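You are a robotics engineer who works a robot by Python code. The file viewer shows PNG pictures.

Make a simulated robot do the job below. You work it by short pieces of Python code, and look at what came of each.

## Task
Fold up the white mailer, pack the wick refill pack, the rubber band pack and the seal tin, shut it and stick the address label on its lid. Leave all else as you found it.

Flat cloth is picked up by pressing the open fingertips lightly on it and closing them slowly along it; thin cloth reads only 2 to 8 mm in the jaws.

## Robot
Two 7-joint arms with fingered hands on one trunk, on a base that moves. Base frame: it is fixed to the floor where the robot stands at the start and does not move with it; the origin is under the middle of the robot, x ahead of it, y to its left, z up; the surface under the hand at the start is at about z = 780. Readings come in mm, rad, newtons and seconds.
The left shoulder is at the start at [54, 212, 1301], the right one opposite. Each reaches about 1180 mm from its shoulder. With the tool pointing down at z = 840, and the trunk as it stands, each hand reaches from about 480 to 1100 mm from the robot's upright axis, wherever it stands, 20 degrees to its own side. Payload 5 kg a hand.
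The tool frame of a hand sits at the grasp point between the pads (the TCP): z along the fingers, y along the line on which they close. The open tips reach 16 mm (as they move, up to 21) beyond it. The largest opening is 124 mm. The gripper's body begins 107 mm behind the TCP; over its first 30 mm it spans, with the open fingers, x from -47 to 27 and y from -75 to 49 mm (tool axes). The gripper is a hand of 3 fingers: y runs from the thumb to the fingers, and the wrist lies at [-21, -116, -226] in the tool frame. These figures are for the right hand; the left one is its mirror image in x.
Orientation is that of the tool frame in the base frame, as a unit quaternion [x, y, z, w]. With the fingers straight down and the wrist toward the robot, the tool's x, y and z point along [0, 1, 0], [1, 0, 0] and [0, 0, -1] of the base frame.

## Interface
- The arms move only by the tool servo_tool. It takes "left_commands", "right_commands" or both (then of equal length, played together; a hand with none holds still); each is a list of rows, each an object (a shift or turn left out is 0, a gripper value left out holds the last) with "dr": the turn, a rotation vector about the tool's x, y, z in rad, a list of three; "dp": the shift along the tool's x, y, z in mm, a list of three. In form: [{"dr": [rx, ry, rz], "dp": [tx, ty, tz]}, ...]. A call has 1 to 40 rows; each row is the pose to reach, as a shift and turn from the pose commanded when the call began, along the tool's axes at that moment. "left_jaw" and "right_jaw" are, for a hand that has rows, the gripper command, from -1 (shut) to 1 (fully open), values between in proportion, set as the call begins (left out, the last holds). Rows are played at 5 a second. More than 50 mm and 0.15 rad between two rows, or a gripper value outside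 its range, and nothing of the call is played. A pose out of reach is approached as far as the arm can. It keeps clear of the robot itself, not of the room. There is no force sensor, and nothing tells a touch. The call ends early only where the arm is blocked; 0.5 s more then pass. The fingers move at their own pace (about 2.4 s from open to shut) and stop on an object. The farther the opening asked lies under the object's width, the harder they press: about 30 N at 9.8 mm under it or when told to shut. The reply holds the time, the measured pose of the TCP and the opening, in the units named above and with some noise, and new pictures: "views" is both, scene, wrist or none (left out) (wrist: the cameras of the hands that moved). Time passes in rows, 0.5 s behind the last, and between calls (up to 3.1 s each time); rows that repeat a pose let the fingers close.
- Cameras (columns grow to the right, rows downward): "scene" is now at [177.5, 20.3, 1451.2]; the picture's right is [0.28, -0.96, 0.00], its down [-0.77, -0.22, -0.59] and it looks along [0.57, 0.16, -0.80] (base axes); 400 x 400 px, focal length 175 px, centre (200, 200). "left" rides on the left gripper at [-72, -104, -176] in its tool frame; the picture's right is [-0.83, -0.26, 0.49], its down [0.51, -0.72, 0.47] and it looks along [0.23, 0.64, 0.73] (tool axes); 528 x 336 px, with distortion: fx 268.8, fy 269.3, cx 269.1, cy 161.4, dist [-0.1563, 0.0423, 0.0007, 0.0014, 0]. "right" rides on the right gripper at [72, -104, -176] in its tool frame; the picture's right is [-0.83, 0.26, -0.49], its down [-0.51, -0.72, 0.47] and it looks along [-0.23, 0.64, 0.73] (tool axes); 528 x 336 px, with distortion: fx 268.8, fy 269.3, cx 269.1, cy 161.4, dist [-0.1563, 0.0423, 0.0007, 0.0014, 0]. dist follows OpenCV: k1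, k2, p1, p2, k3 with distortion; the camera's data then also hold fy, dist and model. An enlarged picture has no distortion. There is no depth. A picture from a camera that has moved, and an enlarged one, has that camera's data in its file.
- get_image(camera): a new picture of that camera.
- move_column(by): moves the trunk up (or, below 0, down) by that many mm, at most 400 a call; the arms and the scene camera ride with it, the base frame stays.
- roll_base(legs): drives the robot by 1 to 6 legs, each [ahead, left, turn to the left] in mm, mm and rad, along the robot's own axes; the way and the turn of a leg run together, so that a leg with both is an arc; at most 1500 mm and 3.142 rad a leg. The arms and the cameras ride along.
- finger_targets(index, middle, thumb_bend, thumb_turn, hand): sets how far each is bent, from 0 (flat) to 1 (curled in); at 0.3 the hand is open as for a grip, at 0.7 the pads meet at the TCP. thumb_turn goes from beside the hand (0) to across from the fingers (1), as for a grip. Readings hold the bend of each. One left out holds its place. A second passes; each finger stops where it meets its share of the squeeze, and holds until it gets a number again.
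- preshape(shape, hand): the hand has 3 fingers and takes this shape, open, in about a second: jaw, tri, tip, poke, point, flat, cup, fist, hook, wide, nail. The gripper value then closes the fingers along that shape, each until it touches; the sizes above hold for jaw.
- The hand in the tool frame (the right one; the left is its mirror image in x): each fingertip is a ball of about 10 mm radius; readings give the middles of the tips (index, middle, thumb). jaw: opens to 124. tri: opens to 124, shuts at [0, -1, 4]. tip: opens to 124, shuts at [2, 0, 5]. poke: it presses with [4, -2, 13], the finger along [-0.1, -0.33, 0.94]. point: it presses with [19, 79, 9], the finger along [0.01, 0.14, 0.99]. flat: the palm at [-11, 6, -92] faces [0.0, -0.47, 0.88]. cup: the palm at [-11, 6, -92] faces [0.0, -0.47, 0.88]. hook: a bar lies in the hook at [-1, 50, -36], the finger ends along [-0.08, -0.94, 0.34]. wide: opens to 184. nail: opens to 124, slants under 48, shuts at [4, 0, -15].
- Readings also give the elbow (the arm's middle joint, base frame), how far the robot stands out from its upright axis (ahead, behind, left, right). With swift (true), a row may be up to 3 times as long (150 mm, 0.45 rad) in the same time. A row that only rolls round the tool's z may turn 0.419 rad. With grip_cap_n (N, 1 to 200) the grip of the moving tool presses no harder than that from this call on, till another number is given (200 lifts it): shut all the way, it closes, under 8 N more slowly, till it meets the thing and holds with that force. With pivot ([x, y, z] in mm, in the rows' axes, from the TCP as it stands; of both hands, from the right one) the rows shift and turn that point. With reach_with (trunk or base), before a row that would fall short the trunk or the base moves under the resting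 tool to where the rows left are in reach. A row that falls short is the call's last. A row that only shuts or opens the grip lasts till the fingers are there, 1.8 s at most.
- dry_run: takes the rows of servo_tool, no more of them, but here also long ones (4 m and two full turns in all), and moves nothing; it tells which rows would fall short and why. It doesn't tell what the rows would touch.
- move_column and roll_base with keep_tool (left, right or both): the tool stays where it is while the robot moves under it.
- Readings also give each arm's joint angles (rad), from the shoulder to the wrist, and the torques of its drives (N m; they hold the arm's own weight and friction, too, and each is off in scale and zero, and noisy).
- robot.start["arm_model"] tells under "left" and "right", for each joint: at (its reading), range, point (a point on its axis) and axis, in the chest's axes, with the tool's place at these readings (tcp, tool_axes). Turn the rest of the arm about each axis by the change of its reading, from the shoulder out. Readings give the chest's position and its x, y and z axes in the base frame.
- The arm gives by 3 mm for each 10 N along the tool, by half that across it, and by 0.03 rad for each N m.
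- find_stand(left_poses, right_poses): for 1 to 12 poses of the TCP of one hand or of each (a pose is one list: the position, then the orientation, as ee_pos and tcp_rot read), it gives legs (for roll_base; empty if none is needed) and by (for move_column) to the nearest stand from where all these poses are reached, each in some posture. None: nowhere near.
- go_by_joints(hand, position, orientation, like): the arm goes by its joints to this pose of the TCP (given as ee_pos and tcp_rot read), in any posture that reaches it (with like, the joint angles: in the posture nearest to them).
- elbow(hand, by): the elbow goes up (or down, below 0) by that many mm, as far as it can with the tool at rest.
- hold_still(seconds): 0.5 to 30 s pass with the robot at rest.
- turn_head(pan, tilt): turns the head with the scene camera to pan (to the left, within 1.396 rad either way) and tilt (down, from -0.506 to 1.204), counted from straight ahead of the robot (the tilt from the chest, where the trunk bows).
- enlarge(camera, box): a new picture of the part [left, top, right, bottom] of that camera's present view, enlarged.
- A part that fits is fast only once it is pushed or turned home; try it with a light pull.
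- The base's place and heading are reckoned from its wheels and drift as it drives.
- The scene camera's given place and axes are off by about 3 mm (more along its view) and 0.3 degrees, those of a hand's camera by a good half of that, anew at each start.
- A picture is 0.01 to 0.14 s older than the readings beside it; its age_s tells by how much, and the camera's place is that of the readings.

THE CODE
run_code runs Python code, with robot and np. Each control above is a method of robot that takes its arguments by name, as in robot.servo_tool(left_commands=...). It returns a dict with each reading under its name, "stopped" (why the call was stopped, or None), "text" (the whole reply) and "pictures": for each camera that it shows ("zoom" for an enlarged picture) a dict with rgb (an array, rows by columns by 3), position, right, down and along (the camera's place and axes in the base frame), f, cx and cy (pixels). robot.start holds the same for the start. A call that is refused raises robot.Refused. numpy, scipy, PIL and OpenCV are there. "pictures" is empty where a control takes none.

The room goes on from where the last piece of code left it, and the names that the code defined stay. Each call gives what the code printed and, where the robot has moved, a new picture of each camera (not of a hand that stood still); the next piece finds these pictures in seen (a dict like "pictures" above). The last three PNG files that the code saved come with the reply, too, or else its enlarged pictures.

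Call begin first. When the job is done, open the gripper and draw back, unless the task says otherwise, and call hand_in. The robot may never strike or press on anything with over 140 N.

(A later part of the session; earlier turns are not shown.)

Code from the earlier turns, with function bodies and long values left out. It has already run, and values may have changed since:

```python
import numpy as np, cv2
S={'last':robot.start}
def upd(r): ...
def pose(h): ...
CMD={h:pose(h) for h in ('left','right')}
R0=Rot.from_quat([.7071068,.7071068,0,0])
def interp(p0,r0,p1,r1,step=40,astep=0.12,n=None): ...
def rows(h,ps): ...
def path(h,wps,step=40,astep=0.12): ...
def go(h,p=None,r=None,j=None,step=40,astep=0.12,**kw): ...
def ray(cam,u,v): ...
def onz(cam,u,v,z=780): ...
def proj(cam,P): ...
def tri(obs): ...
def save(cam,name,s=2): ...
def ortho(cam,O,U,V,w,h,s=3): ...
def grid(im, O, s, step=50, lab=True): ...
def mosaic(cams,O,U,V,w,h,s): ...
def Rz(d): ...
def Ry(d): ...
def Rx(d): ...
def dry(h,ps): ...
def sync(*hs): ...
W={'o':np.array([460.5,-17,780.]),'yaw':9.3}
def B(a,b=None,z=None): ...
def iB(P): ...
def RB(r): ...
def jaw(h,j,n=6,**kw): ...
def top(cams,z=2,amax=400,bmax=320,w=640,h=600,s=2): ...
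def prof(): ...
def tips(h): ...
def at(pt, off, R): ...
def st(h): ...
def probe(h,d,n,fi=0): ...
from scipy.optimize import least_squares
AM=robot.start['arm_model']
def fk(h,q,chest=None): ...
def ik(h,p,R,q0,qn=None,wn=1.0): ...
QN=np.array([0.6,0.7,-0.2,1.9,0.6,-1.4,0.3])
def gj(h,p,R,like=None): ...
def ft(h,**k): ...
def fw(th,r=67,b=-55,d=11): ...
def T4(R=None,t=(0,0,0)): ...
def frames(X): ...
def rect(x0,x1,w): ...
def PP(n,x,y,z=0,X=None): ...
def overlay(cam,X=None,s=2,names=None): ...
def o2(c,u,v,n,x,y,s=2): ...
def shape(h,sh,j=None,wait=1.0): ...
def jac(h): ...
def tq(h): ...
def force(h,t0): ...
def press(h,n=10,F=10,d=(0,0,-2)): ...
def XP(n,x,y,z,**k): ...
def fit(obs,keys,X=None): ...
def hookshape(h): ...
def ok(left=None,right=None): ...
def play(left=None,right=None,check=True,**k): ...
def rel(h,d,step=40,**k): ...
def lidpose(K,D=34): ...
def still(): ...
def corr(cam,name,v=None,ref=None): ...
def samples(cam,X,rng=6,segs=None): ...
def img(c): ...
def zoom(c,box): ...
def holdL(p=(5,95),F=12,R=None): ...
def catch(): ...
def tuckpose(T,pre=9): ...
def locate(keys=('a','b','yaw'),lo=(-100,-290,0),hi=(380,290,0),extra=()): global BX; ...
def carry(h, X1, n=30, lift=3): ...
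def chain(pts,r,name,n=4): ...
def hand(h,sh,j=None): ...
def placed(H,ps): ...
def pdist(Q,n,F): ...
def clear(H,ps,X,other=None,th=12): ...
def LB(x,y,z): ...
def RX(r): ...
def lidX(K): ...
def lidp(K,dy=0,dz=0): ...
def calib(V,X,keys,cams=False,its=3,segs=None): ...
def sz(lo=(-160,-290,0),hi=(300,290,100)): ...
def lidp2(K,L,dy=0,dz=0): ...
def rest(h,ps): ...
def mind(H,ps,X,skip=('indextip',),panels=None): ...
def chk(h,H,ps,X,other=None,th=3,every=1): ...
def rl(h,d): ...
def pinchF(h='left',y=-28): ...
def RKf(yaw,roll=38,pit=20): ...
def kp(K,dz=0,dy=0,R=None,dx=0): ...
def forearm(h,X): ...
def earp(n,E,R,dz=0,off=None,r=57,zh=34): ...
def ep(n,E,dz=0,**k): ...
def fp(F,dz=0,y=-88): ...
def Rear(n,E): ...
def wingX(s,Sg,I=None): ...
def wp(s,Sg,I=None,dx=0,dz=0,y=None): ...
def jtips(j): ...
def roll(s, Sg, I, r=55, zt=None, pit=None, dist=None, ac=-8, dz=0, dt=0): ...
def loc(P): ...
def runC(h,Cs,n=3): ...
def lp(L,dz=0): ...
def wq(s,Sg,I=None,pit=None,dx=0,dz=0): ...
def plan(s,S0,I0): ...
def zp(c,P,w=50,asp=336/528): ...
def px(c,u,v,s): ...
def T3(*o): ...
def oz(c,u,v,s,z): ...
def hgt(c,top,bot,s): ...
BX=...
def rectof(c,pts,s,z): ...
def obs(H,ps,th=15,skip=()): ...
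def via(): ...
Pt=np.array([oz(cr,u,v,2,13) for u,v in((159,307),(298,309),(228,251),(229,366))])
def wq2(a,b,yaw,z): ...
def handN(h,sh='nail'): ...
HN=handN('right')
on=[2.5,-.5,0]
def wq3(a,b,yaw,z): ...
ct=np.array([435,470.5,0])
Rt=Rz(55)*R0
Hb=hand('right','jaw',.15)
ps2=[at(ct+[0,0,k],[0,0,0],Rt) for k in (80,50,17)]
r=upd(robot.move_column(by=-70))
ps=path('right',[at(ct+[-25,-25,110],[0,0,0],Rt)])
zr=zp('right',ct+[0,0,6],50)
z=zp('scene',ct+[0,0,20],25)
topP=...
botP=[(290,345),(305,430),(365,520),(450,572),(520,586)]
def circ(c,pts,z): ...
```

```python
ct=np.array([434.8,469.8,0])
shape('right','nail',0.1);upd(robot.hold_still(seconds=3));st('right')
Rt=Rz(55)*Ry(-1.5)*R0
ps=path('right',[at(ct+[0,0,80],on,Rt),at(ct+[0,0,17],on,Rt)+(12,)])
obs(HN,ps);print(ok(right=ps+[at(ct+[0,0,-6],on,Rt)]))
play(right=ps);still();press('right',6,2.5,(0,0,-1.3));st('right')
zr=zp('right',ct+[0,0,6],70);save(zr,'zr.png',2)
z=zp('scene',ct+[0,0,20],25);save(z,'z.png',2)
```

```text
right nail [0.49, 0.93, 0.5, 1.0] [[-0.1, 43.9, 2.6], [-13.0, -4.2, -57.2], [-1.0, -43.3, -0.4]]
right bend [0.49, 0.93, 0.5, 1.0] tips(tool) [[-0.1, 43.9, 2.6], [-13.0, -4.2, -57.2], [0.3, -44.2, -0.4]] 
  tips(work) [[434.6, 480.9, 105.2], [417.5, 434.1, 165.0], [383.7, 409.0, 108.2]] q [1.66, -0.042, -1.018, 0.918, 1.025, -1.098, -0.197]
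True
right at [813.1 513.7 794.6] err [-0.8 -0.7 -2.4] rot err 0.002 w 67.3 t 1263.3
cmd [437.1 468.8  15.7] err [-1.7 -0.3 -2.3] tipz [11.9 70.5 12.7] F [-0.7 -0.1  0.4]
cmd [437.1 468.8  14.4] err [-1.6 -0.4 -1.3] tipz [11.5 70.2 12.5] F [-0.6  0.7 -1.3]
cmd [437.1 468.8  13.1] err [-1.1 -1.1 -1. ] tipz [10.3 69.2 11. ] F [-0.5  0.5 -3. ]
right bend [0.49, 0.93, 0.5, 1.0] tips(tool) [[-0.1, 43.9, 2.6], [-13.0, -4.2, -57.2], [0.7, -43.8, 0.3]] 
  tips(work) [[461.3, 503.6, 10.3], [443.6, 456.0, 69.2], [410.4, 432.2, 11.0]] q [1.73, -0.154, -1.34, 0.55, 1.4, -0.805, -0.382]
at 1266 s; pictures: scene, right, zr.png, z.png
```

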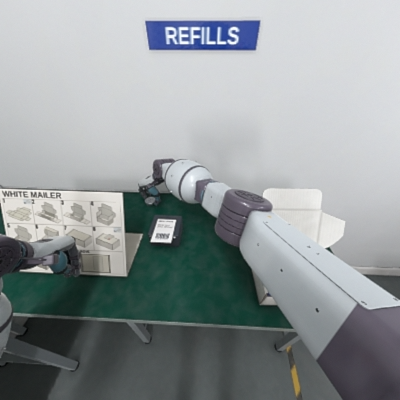

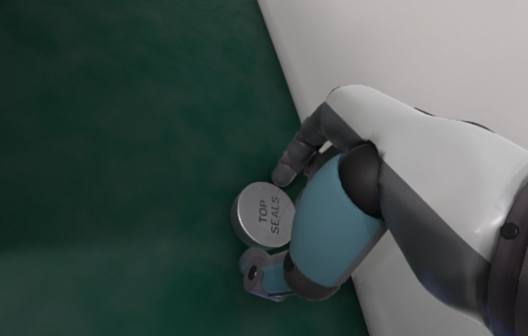

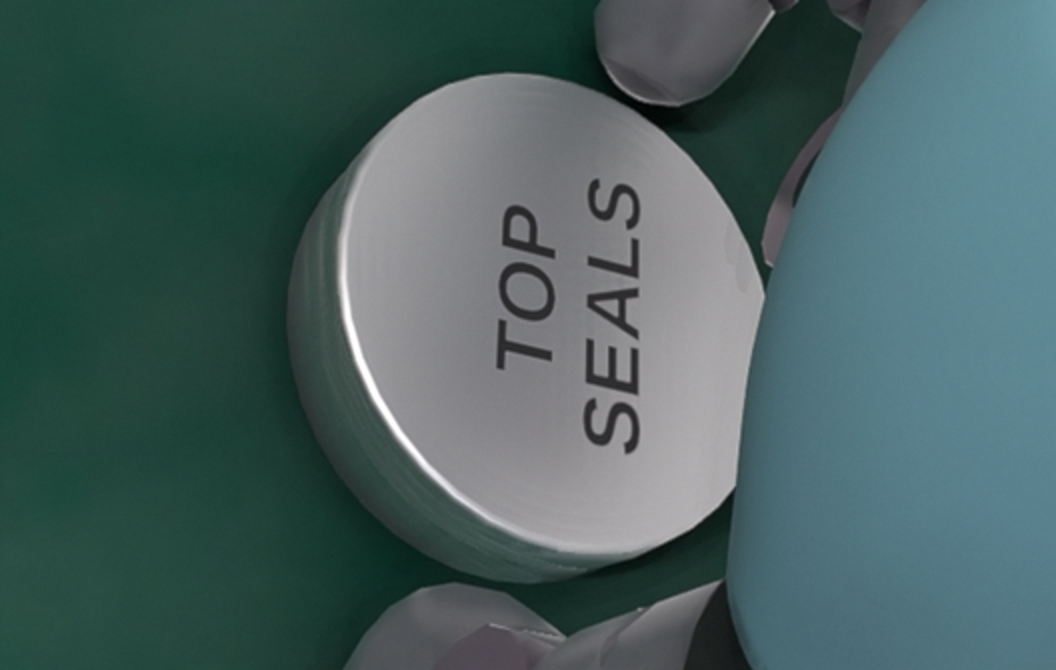

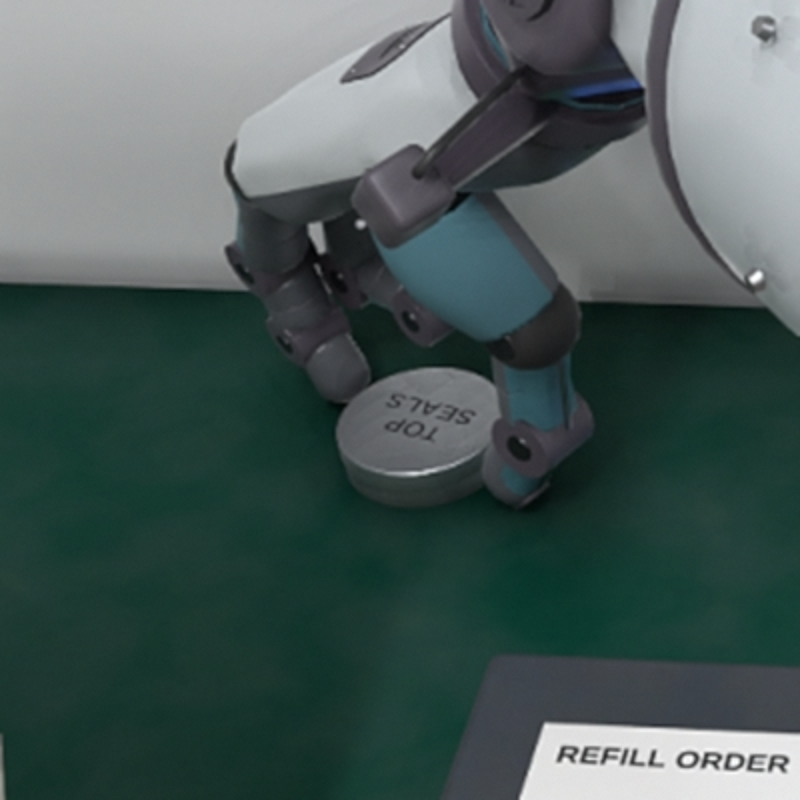

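```python
x,e=circ(zr,[(341,270),(362,160),(440,88),(512,72),(600,90),(700,175),(762,290),(720,505),(650,547),(580,553),(470,510),(380,405)],13.5);print(x,e)
p,R=pose('right');lt=R.inv().apply(B(x[0],x[1],13)-p);print('tin in tool',lt)
dx=lt[0]-2.3
if abs(dx)>1:
    p,q=CMD['right'];play(right=[(p+[0,0,2],q),(p+[0,0,2]+q.apply([dx,0,0]),q),(p+q.apply([dx,0,0]),q)],quiet=True)
for j,dz in((0,-4.5),(-.08,-4),(-.15,-4)):
    jaw('right',j,4,grip_cap_n=6)
    p,q=CMD['right'];play(right=[(p+[0,0,dz/2],q),(p+[0,0,dz],q)],quiet=True)
    print(j,S['last']['right_gripper_width'],iB(CMD['right'][0])[2],iB(pose('right')[0])[2],S['last']['right_fingertips'],tips('right')[:,2])
zr=zp('right',ct+[0,0,6],70);save(zr,'zr.png',2)
```

```text
[434.7 470.1  27.3] 0.5612232762951841
tin in tool [ 2.5  1.2 -0.9]
0 65.4 8.613088474154097 10.600000000000023 [[1.4, 36.3, 0.9], [-12.8, -2.3, -70.6], [1.1, -36.2, -3.7]] [10.8 81.1 13.2]
-0.08 65.4 4.613088474154097 10.5 [[1.4, 36.3, 0.9], [-12.8, -2.3, -70.6], [1.1, -36.2, -3.7]] [10.8 81.  13. ]
-0.15 65.3 0.6130884741540967 10.399999999999977 [[1.4, 36.3, 0.9], [-12.8, -2.3, -70.6], [1.1, -36.2, -3.7]] [10.6 80.9 13. ]
at 1274 s; pictures: scene, zr.png
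```

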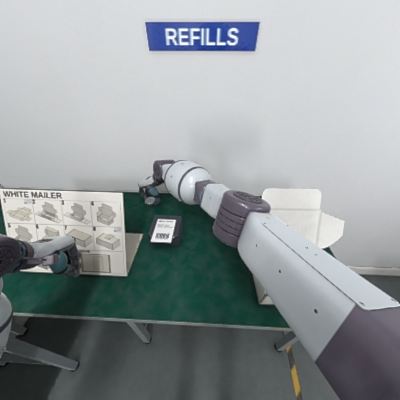

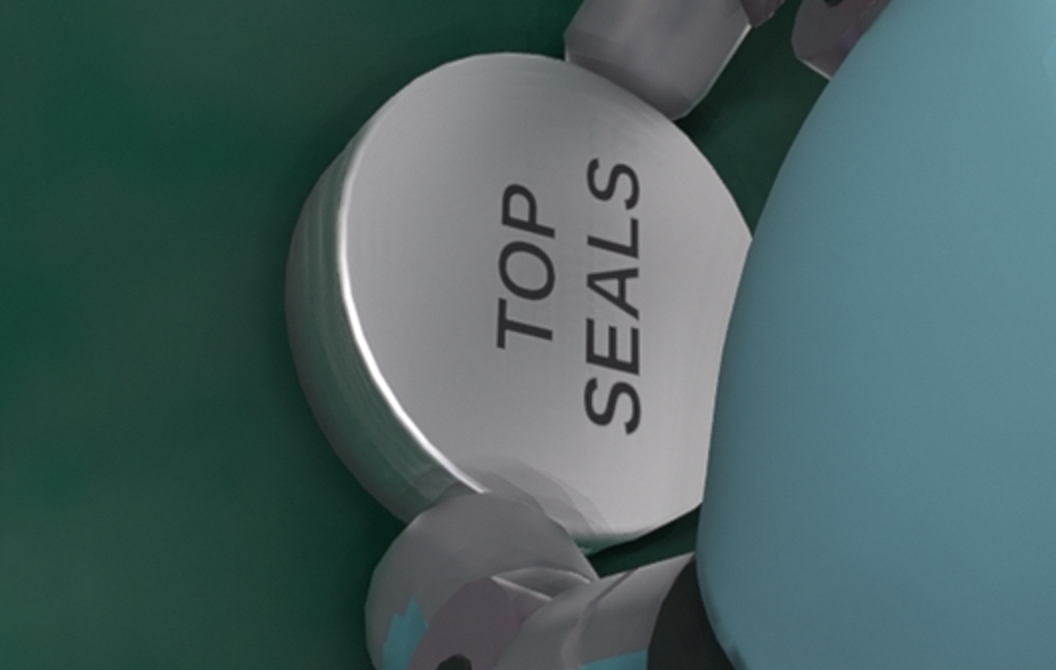

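```python
p,q=CMD['right'];play(right=[(p+[0,0,k],q) for k in (5,10,12.5)],quiet=True)
jaw('right',.12,5)
rel('right',[0,0,3])
for j,zc in((0,12.5),(-.07,8.5)):
    jaw('right',j,5)
    p,q=CMD['right'];p=p.copy();p[2]=780+zc;play(right=[(p,q),(p,q)],quiet=True)
    print(j,S['last']['right_gripper_width'],iB(CMD['right'][0])[2],iB(pose('right')[0])[2],S['last']['right_fingertips'],tips('right')[:,2])
zr=zp('right',ct+[0,0,6],70);save(zr,'zr.png',2)
```

```text
right at [813.9 514.9 795.5] err [-0.   0.5 -0.6] rot err 0.002 w 70.8 t 1279.0
0 61.9 12.5 9.700000000000045 [[1.0, 39.9, -2.5], [-13.2, -4.9, -57.2], [0.6, -41.4, -5.3]] [13.1 66.8 14.1]
-0.07 57.5 8.5 7.0 [[0.8, 38.3, -7.0], [-12.6, -4.4, -55.9], [1.8, -39.0, -7.9]] [14.9 62.8 13.9]
at 1284 s; pictures: scene, right, zr.png
```

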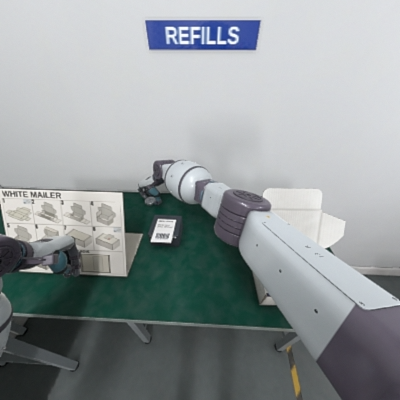

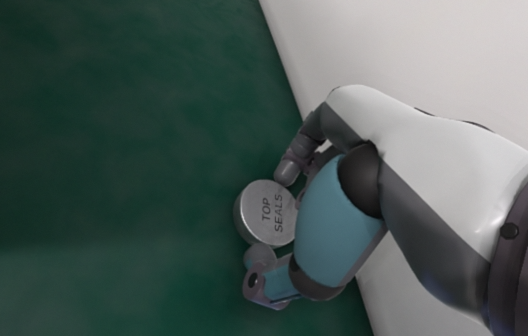

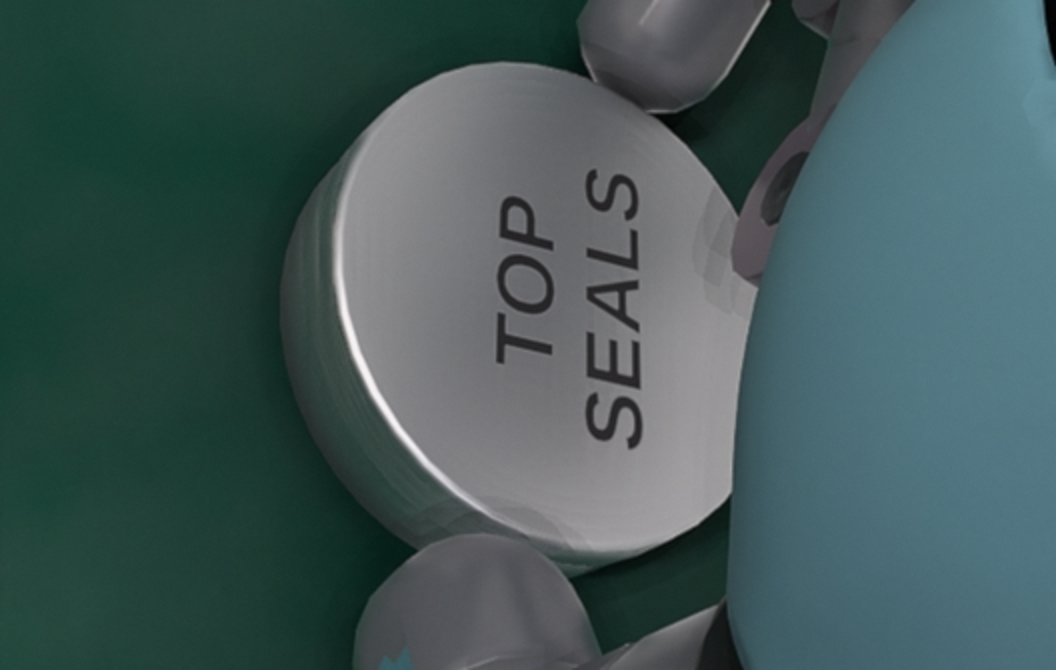

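```python
rel('right',[0,0,-2.5]);jaw('right',-.125,4);st('right')
press('right',5,2.5,(0,0,-1.2))
jaw('right',-1,8,grip_cap_n=7);st('right');print(S['last']['right_gripper_width'])
zg=iB(pose('right')[0])[2]
rel('right',[0,0,13],step=4);st('right')
a0=zp('right',ct+[0,0,20],70)
p,q=CMD['right'];d=Rz(W['yaw']).apply
play(right=[(p+d(v),q) for v in [(0,0,15),(0,0,15),(0,0,0),(0,0,0),(-20,0,0),(-20,0,0),(0,0,0),(0,-20,0),(0,-20,0),(0,0,0),(0,0,0)]]);st('right')
a1=zp('right',ct+[0,0,20],70)
save(np.hstack([a0['rgb'],a1['rgb']]),'zr.png',1.5)
z=zp('scene',ct+[0,0,20],25);save(z,'z.png',2)
```

```text
right at [812.5 515.2 785.8] err [-1.4  0.8 -0.2] rot err 0.004 w 57.5 t 1286.1
right bend [0.6, 1.0, 0.43, 1.0] tips(tool) [[2.1, 35.0, -8.4], [-12.7, -5.3, -68.4], [2.0, -35.9, -10.1]] 
  tips(work) [[454.8, 498.9, 13.7], [443.0, 456.2, 72.7], [414.2, 440.7, 13.6]] q [1.73, -0.159, -1.367, 0.534, 1.431, -0.784, -0.396]
cmd [437.1 468.8   4.8] err [-1.5  0.6 -1.6] tipz [14.  67.7 13. ] F [-0.2 -1.   0.3]
cmd [437.1 468.8   3.6] err [-0.6  0.5 -1.3] tipz [13.1 62.4 12.1] F [-1.4 -1.3  1. ]
cmd [437.1 468.8   2.4] err [-0.5  0.5 -0.4] tipz [12.8 60.9 13.2] F [-1.3 -0.4 -1.1]
cmd [437.1 468.8   1.2] err [-1.1  0.6  0.7] tipz [12.6 60.8 13.1] F [ 0.3  1.3 -4.8]
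right bend [0.61, 1.0, 0.43, 1.0] tips(tool) [[2.0, 34.0, -9.8], [-12.7, -3.0, -71.0], [2.3, -35.9, -11.8]] 
  tips(work) [[453.6, 498.0, 11.0], [443.6, 458.2, 71.3], [413.3, 440.9, 11.4]] q [1.724, -0.164, -1.363, 0.522, 1.433, -0.782, -0.407]
52.8
right at [813.1 514.5 792.3] err [-0.8  0.1 -1.9] rot err 0.002 w 52.8 t 1292.7
right bend [0.61, 1.0, 0.43, 1.0] tips(tool) [[2.0, 34.0, -9.8], [-12.7, -3.0, -71.0], [2.3, -35.9, -11.8]] 
  tips(work) [[454.0, 497.8, 22.9], [444.0, 457.9, 83.2], [413.7, 440.7, 23.2]] q [1.735, -0.152, -1.361, 0.552, 1.422, -0.794, -0.382]
right at [812.1 515.1 794.1] err [-1.8  0.7 -0.1] rot err 0.004 w 52.8 t 1295.6
right bend [0.61, 1.0, 0.43, 1.0] tips(tool) [[2.0, 34.0, -9.8], [-12.7, -3.0, -71.0], [2.3, -35.9, -11.8]] 
  tips(work) [[453.2, 498.6, 24.7], [443.2, 458.8, 85.0], [412.9, 441.5, 25.1]] q [1.733, -0.15, -1.36, 0.557, 1.417, -0.796, -0.377]
at 1296 s; pictures: scene, right, zr.png, z.png
```

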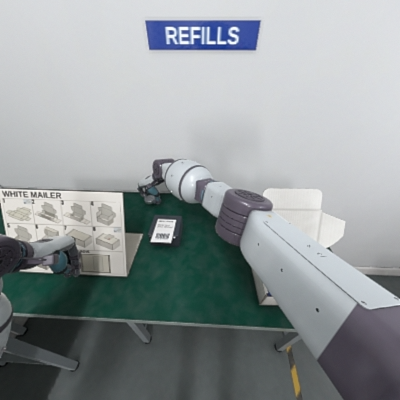

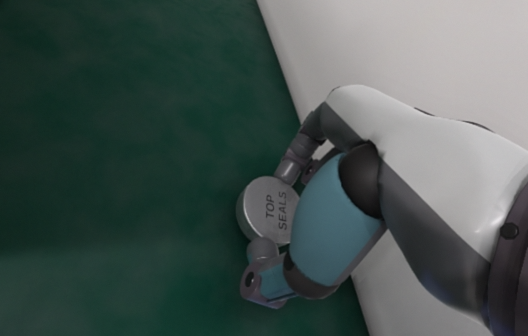

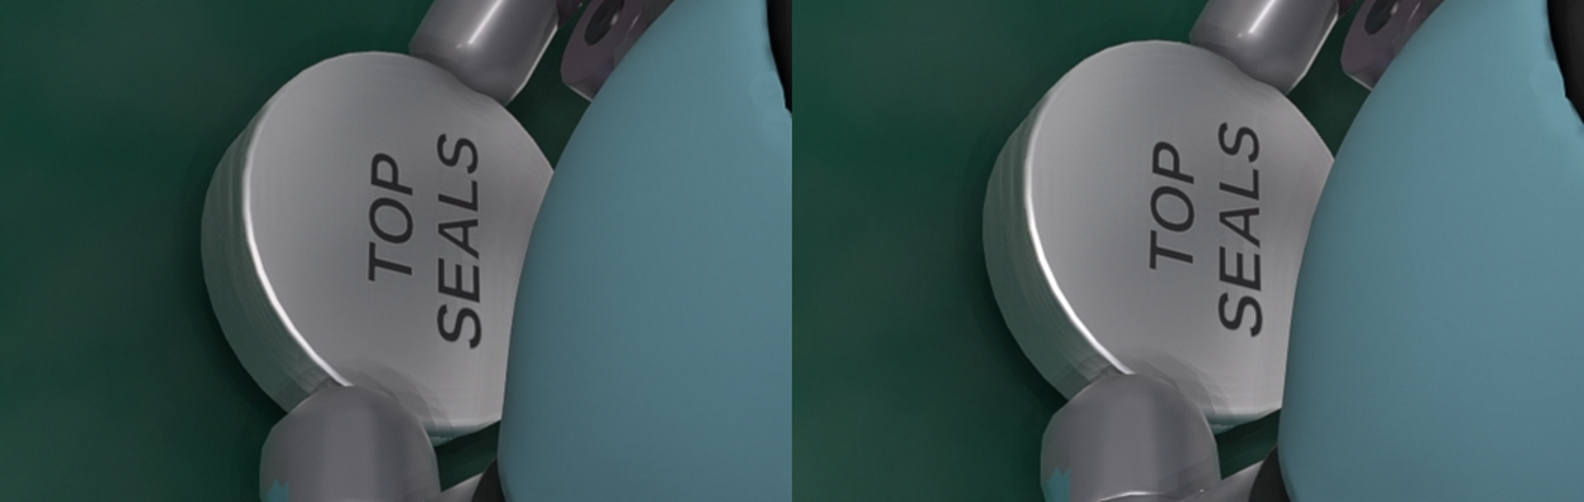

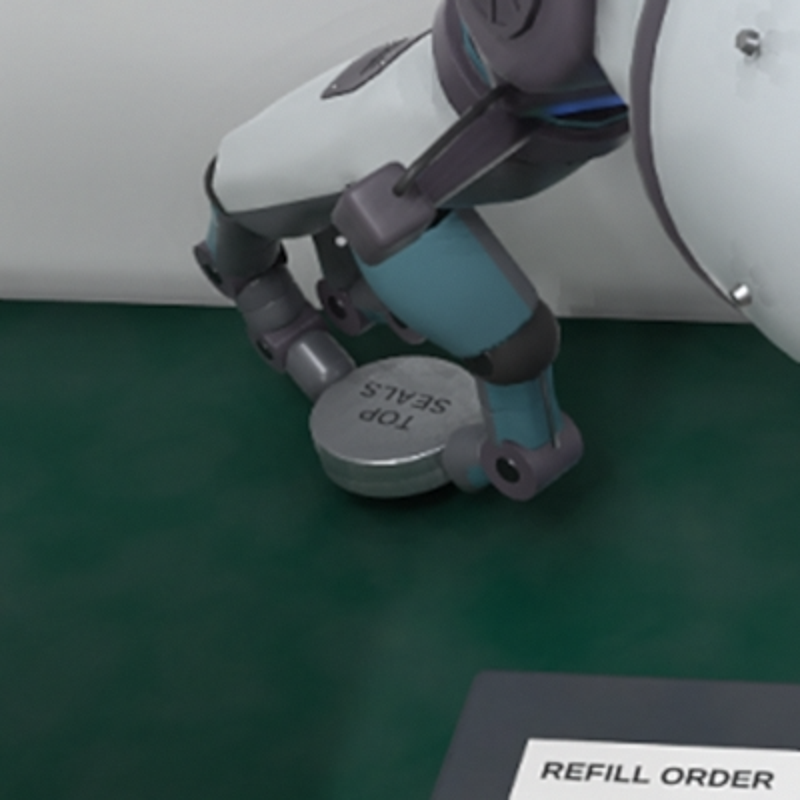

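```python
ps=path('right',[at(ct+[-30,-25,105],on,Rt)+(12,),at(np.array([130,225,105.]),on,Rt)+(20,),at(np.array([110,200,40.]),on,Rt)+(15,)])
obs(HN,ps);chk('right',HN,ps,BX,th=15)
play(right=ps)
r=upd(robot.move_column(by=70));print(r['stopped'],r['chest position']);sync();st('right')
print(iB(pose('right')[0]),iB(pose('left')[0]))
BX.update(a=7.3,b=-98.4,yaw=-1.6)
for yw,a_,b_ in ((20,-3,-56),(25,-2,-56),(30,0,-56)):
    Rt2=RX(Rz(yw)*Ry(-1.5)*R0);tt=LB(a_,b_,0)
    print(yw,clear(HN,at(tt+[0,0,4],on,Rt2),BX,th=10),'|',clear(HN,at(tt+[0,0,45],on,Rt2),BX,th=10))
    Q,rr,N=placed(HN,at(tt+[0,0,4],on,Rt2));Ql=np.array([loc(x) for x in Q]);d=np.linalg.norm(np.maximum(0,np.maximum(np.array([-30,-17,0])-Ql,Ql-[55,32,14])),axis=1)-rr;print('  bands',d.min().round(1),N[d.argmin()])
```

```text
right at [537.1 195.5 819. ] err [ 0.1 -0.1 -1. ] rot err 0.002 w 51.8 t 1305.1
None [-28.9, 119.8, 1314.0]
right bend [0.62, 1.0, 0.43, 1.0] tips(tool) [[2.8, 33.9, -11.1], [-12.7, -3.0, -71.0], [3.2, -35.9, -13.3]] 
  tips(work) [[128.5, 228.1, 121.9], [119.2, 187.6, 180.7], [88.3, 171.0, 122.1]] q [1.199, 0.744, -1.14, 2.039, 0.941, -1.044, 0.201]
[111.6 199.  109.8] [-22.6 580.1 192. ]
20 indextip/base:6 thumb/F:6 index/K:6 thumbtip/base:7 thumbtip/F:7 thumbbase/F:8 indextip/table:8 thumbtip/table:9 | thumb/F:10
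  bands 7.8 index
25 indextip/base:6 thumbtip/base:7 index/K:8 indextip/table:8 thumb/F:9 thumbtip/table:9 | 
  bands 4.1 index
30 indextip/base:6 thumbtip/base:7 indextip/table:8 index/K:9 thumbbase/IR:9 thumbtip/table:9 | 
  bands 1.1 index
at 1307 s; pictures: scene, right, left
```

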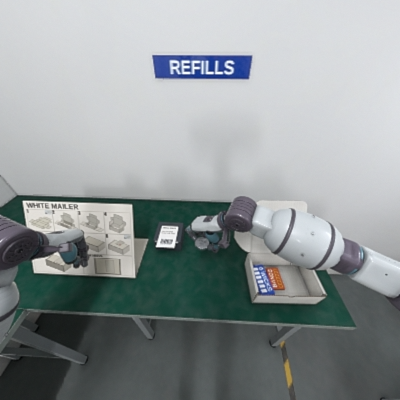

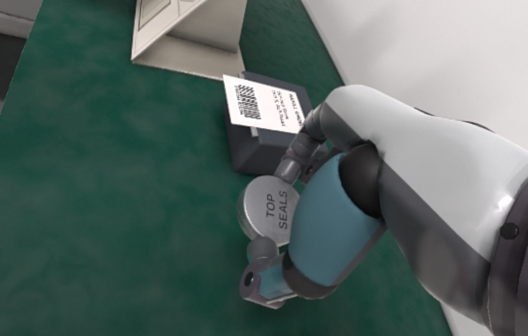

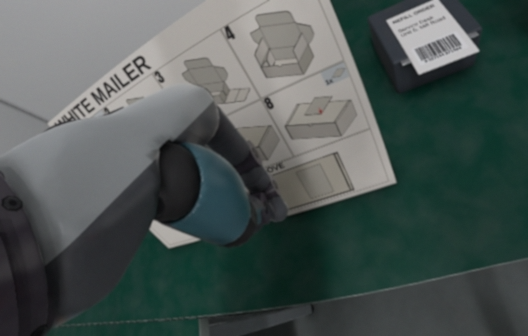

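```python
Rt2=RX(Rz(22)*Ry(-1.5)*R0);tt=LB(-3,-55,0)
ps=path('right',[at(np.array([15,110,95.]),on,Rz(58)*Ry(-1.5)*R0)+(20,),at(LB(0,0,95),on,Rz(45)*Ry(-1.5)*R0)+(20,),at(tt+[0,0,92],on,Rt2)+(15,)],astep=.08)
ps2=ps+interp(ps[-1],at(tt+[0,0,25],on,Rt2),12) if False else ps
chk('right',HN,ps,BX,th=8);obs(HN,ps);print(len(ps))
play(right=ps);st('right')
if S['last']['right_gripper_width']>45:
    ps=path('right',[at(tt+[0,0,25],on,Rt2)+(12,),at(tt+[0,0,6],on,Rt2)+(6,)])
    play(right=ps);still();press('right',5,2.5,(0,0,-1.3));st('right')
z=sz((-90,-230,0),(110,40,90));save(z,'z.png',2)
```

```text
24
right at [ 486.5 -172.2  872.1] err [-1.  -0.6  0.1] rot err 0.007 w 51.8 t 1313.9
right bend [0.62, 1.0, 0.43, 1.0] tips(tool) [[2.8, 33.9, -11.1], [-12.7, -3.0, -71.0], [2.0, -36.2, -13.3]] 
  tips(work) [[33.7, -141.5, 103.9], [3.2, -169.1, 163.1], [-31.8, -166.6, 104.6]] q [0.843, 1.555, -1.037, 2.267, 0.716, -0.599, 0.738]
right at [ 485.9 -171.4  787.2] err [-1.6  0.2  1.2] rot err 0.007 w 51.8 t 1316.4
cmd [   4.1 -155.5    4.7] err [-1.8  0.4  2.2] tipz [18.7 77.9 19.4] F [ 0.6  0.2 -2.3]
cmd [   4.1 -155.5    3.4] err [-0.3 -1.6  1.4] tipz [16.6 75.8 17.3] F [-0.1 -0.3 -0.5]
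cmd [   4.1 -155.5    2.1] err [-2.3 -0.2  1.7] tipz [15.6 74.8 16.3] F [-1.1 -0.2  0.9]
cmd [   4.1 -155.5    0.8] err [-1.1 -0.1  2. ] tipz [14.6 73.8 15.3] F [ 0.2 -0.3 -0.4]
cmd [   4.1 -155.5   -0.5] err [-2.1 -1.1  2. ] tipz [13.4 72.5 14. ] F [ 1.9  0.5 -3.7]
right bend [0.62, 1.0, 0.43, 1.0] tips(tool) [[2.8, 33.9, -11.1], [-12.7, -3.0, -71.0], [1.1, -35.3, -13.3]] 
  tips(work) [[32.6, -142.3, 13.4], [1.9, -169.8, 72.5], [-31.8, -167.9, 14.0]] q [0.808, 1.443, -1.154, 2.142, 0.489, -0.527, 0.846]
at 1319 s; pictures: scene, right, z.png
```

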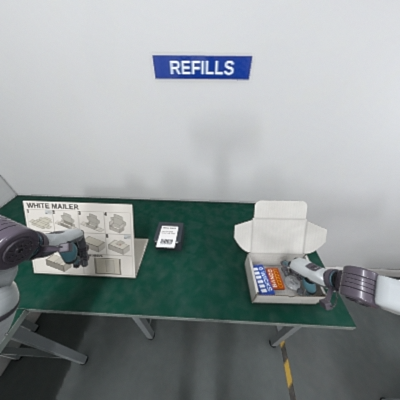

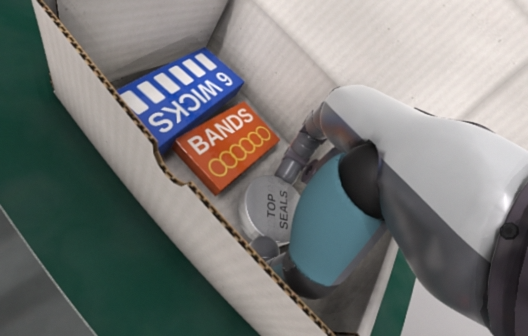

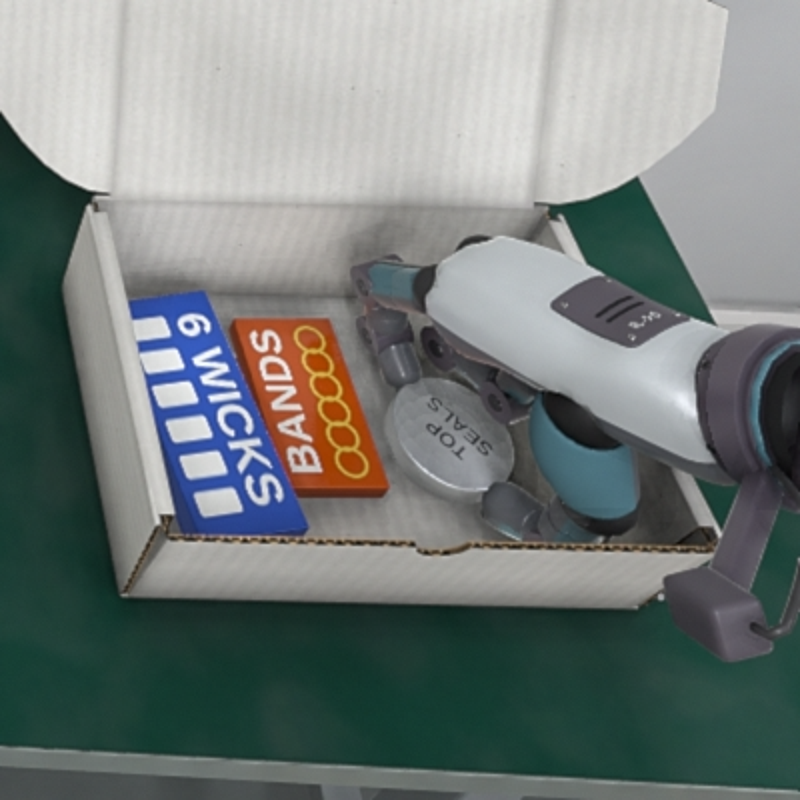

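```python
rel('right',[0,0,3.5])
p,q=CMD['right'];play(right=[(p+[0,0,k],q) for k in (1,2,3,4,5,6)],rj=-.04,quiet=True);st('right')
rel('right',[1,0,130],step=15)
z=sz((-90,-230,0),(110,40,90));save(z,'z.png',2)
```

```text
right at [ 486.2 -172.1  783.8] err [-1.3 -0.5  0.8] rot err 0.007 w 51.7 t 1321.9
right bend [0.55, 0.97, 0.43, 1.0] tips(tool) [[1.7, 37.7, -5.0], [-12.6, -3.8, -65.1], [-0.2, -40.2, -6.2]] 
  tips(work) [[37.6, -140.5, 18.0], [2.4, -168.7, 77.2], [-34.7, -169.5, 17.5]] q [0.817, 1.454, -1.147, 2.157, 0.511, -0.538, 0.834]
right at [ 487.9 -170.3  920.6] err [-0.5  1.2  1.6] rot err 0.007 w 60.1 t 1325.7
at 1326 s; pictures: scene, right, z.png
```

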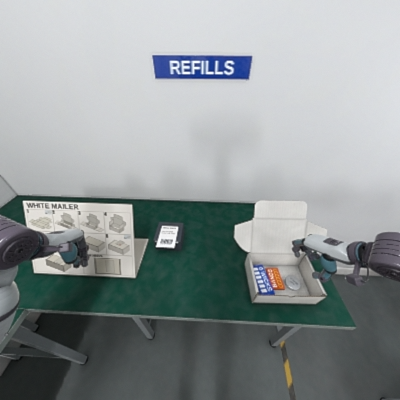

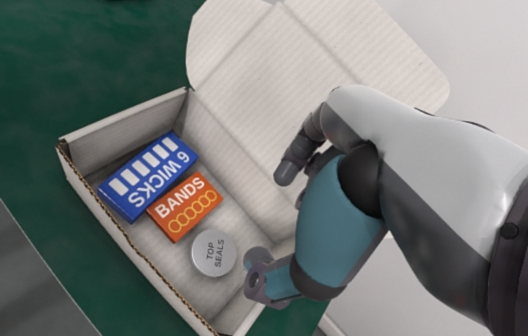

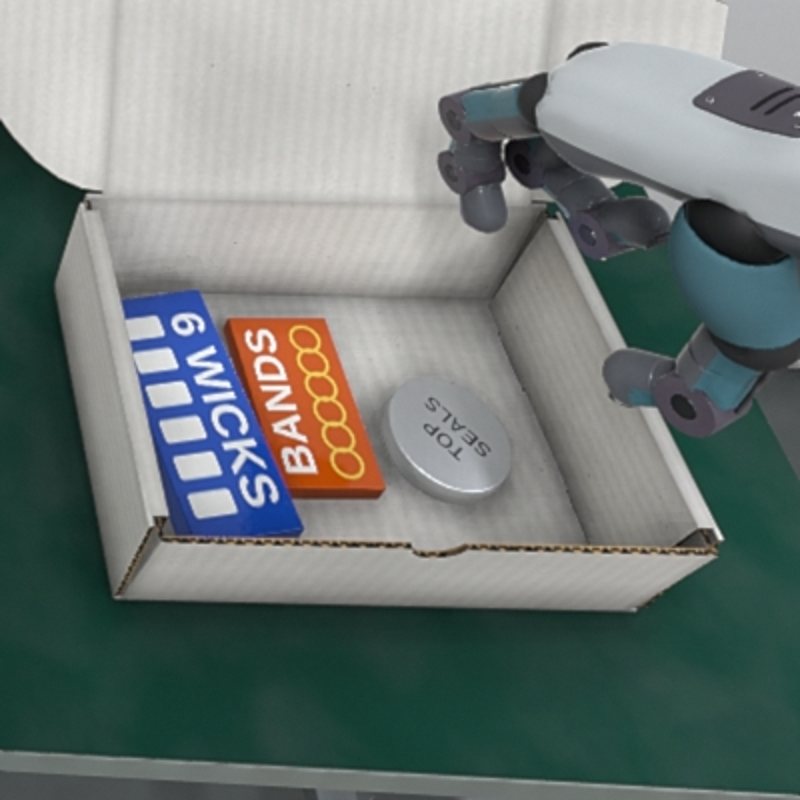

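```python
print(np.degrees((RB(R0).inv()*pose('left')[1]).as_rotvec()))
ps=path('left',[(B(0,400,200),RB(Rz(-20)*R0)),(B(10,250,200),RB(Rz(-35)*R0))])
Hl=hand('left','jaw',-1);obs(Hl,ps);play(left=ps)
c1=zoom('scene',[28,200,140,280]);save(c1,'c1.png',2.5)
c2=zoom('scene',[55,228,110,260]);save(c2,'c2.png',2.5)
```

```text
[ 7.5  0.3 -9.6]
OBS {'card': (-12, 0, 'index')}
left at [427. 229. 981.] err [-0.7 -0.4  1. ] rot err 0.010 w 0.0 t 1330.1
at 1331 s; pictures: scene, left, c1.png, c2.png
```

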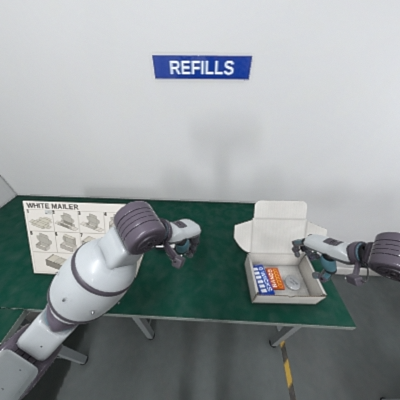

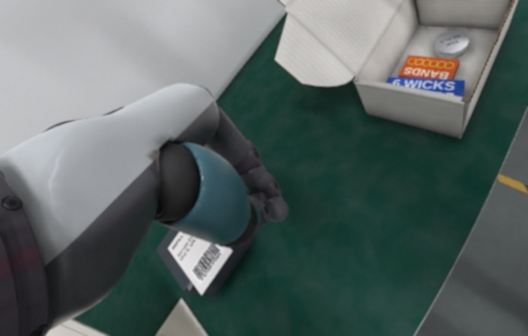

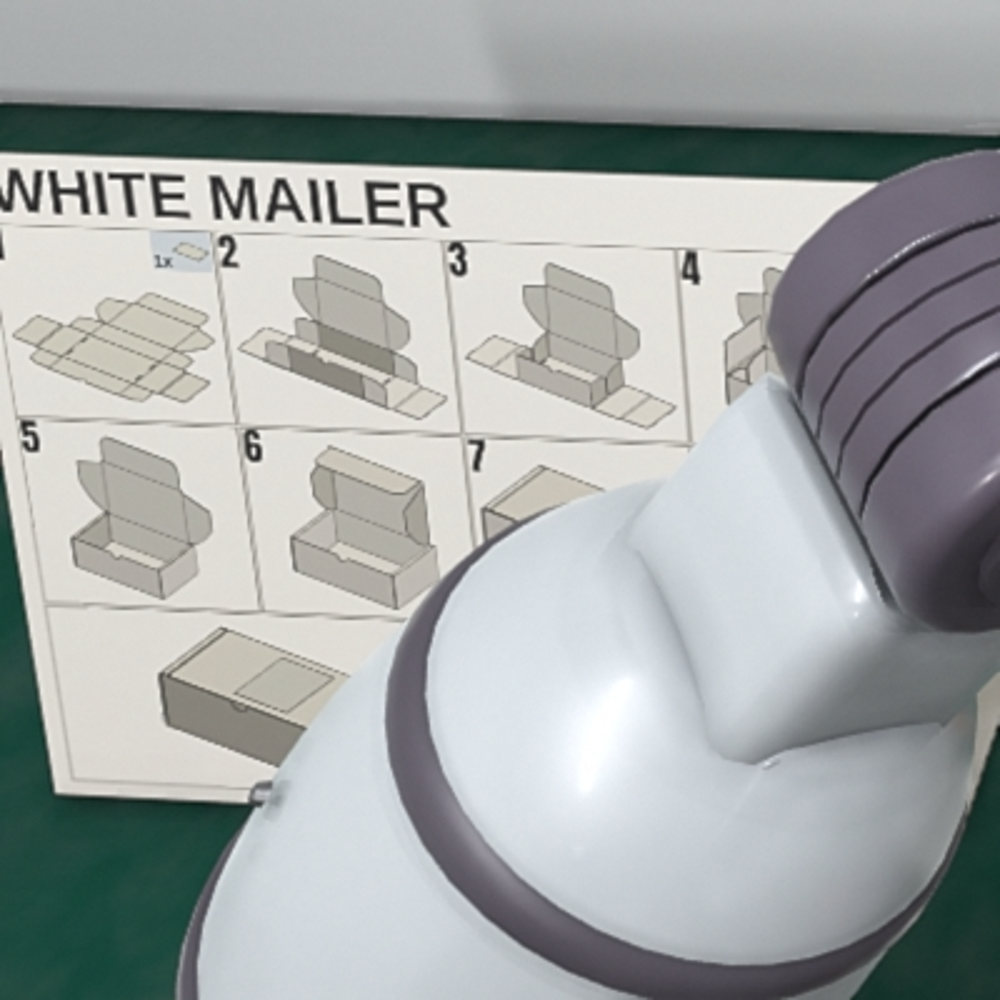

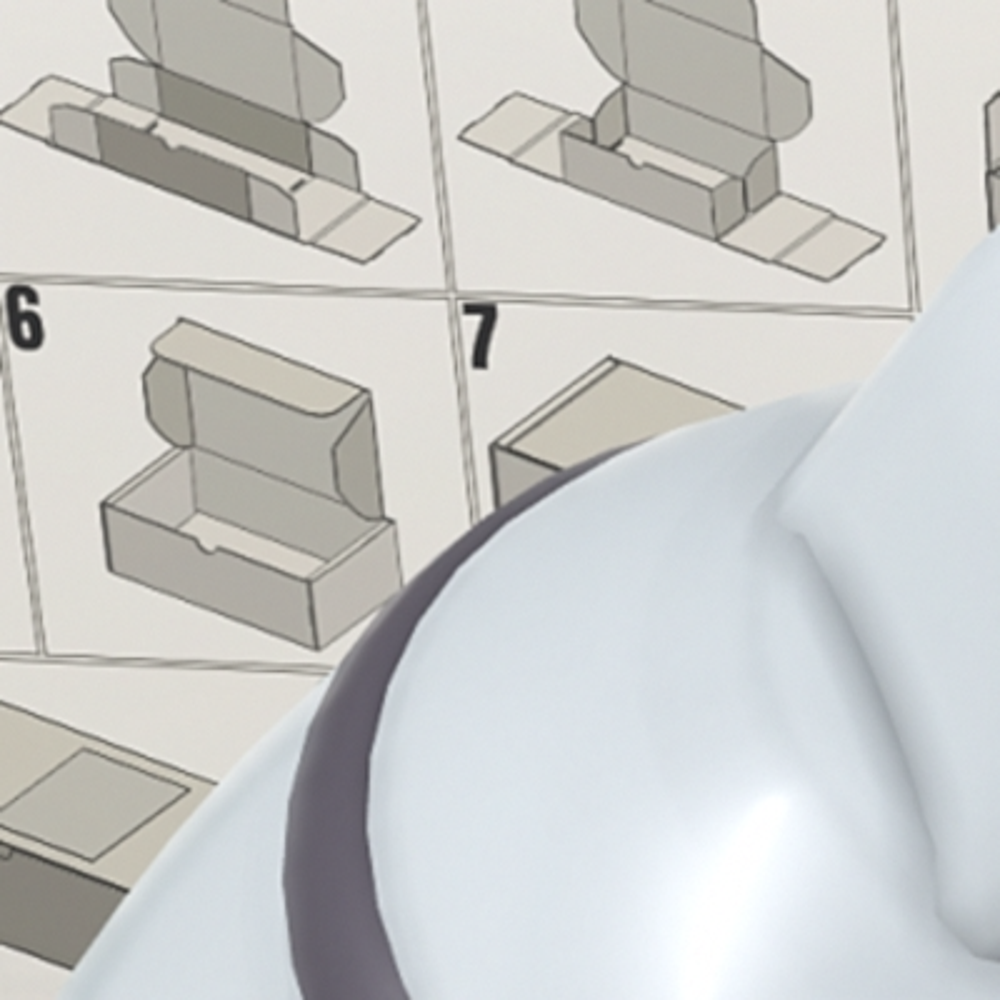

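```python
rel('right',[0,0,40])
x,y,th=S['last']['robot x, y, heading'];print(iB(np.array([x,y,780])),np.degrees(th)-W['yaw'])
r=upd(robot.roll_base(legs=[[-160,0,0],[0,-215,0]]));print(r['stopped']);sync()
x,y,th=S['last']['robot x, y, heading'];print(iB(np.array([x,y,780])),np.degrees(th)-W['yaw'])
print(iB(pose('right')[0]),iB(pose('left')[0]))
z=sz((-90,-290,0),(230,100,270));save(z,'z.png',2.5)
print(QN, AM['left']['range'], AM['right']['range'])
```

```text
right at [ 488.5 -171.5  961.1] err [ 0.1 -0.   2.1] rot err 0.005 w 60.1 t 1333.5
[-490.7  217.3    0. ] -0.24726683693299378
None
[-653.     5.8    0. ] -0.6483372935245697
[-157.5 -367.6  181.1] [-151.5   37.8  199.6]
[ 0.6  0.7 -0.2  1.9  0.6 -1.4  0.3] [[-1.15192, 2.96706], [-0.40143, 2.56563], [-2.56563, 2.56563], [0.03491, 2.51327], [-2.86234, 2.86234], [-2.00713, 2.00713], [-3.00197, 3.00197]] [[-1.15192, 2.96706], [-0.40143, 2.56563], [-2.56563, 2.56563], [0.03491, 2.51327], [-2.86234, 2.86234], [-2.00713, 2.00713], [-3.00197, 3.00197]]
at 1338 s; pictures: scene, right, left, z.png
```

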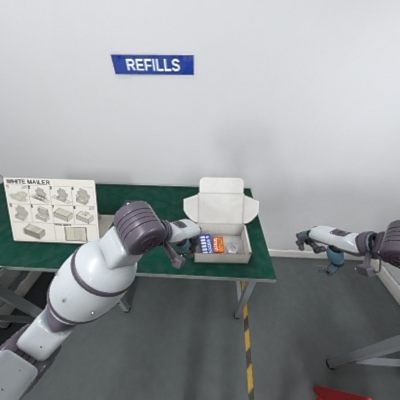

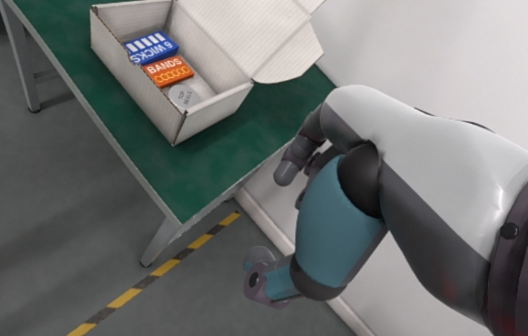

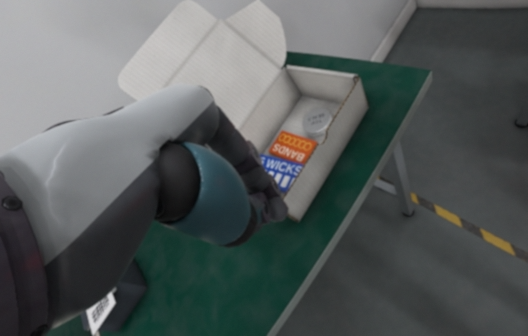

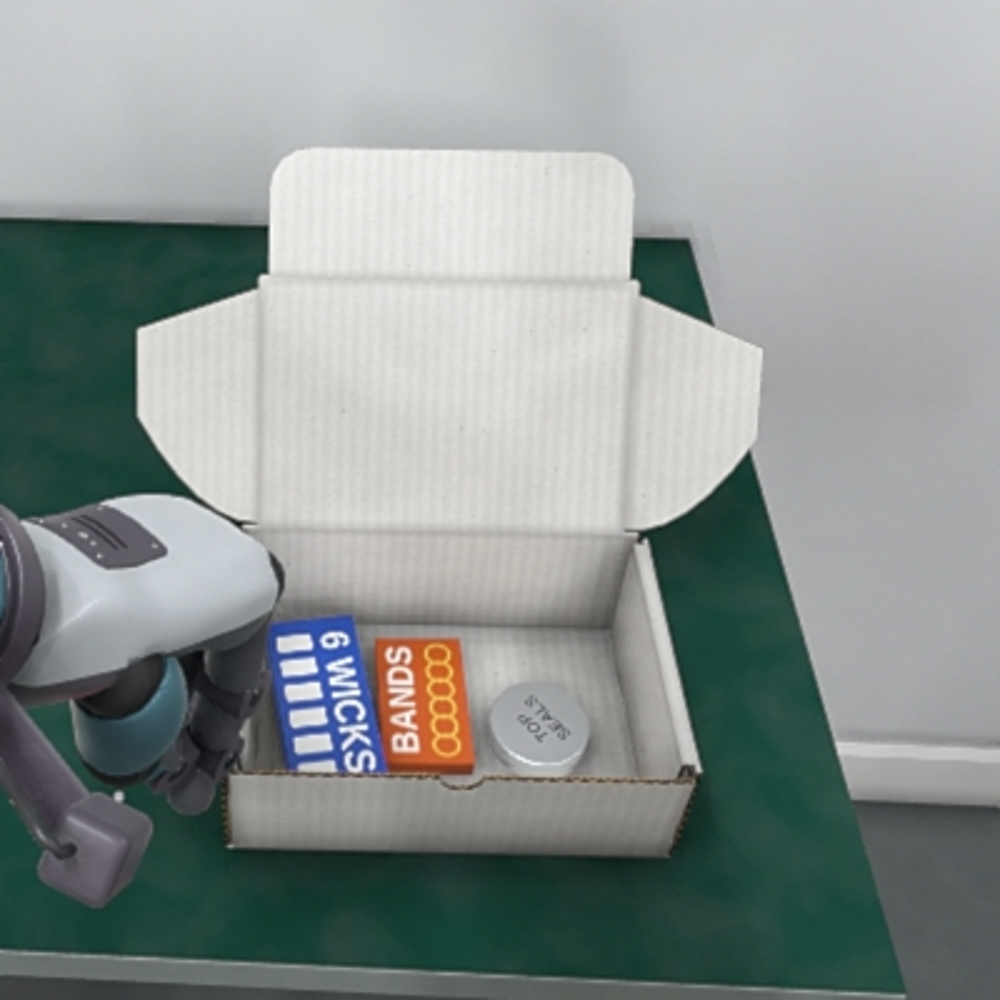

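```python
s=2.5
O=[o2(z,229,848,'base',-74.5,115.5,s),o2(z,670,857,'base',-74.5,-115.5,s),o2(z,259,276,'L',144.5,105,s),o2(z,639,282,'L',144.5,-105,s),
   o2(z,137,329,'DL',69,-115,s),o2(z,138,416,'DL',69,-63,s),o2(z,763,349,'DR',69,115,s),o2(z,757,437,'DR',69,63,s),o2(z,310,148,'T',73.5,80,s),o2(z,595,152,'T',73.5,-80,s),o2(z,627,531,'L',0,-105,s)]
X1=fit(O,['a','b','yaw','L','DL','DR','T'])
rr=img('right');rl_=img('left')
zr=zoom('right',[70,0,340,170]);zl=zoom('left',[100,0,400,230])
save(overlay(z,X1),'z.png',1);save(overlay(zr,X1),'zr.png',1);save(overlay(zl,X1),'zl.png',1)
```

```text
{'a': 7.0, 'b': -99.8, 'yaw': -1.7, 'L': -26.8, 'DL': 1.7, 'DR': 29.7, 'T': -15.7} res [ 0.3 -0.2  0.2 -0.1  0.8 -0.2  0.2 -0.2  0.  -1.  -0.4  0.6  0.4 -1.2  0.2  1.6 -0.8 -0.4 -0.7 -0.3 -0.5  0.9]
at 1340 s; pictures: z.png, zr.png, zl.png
```

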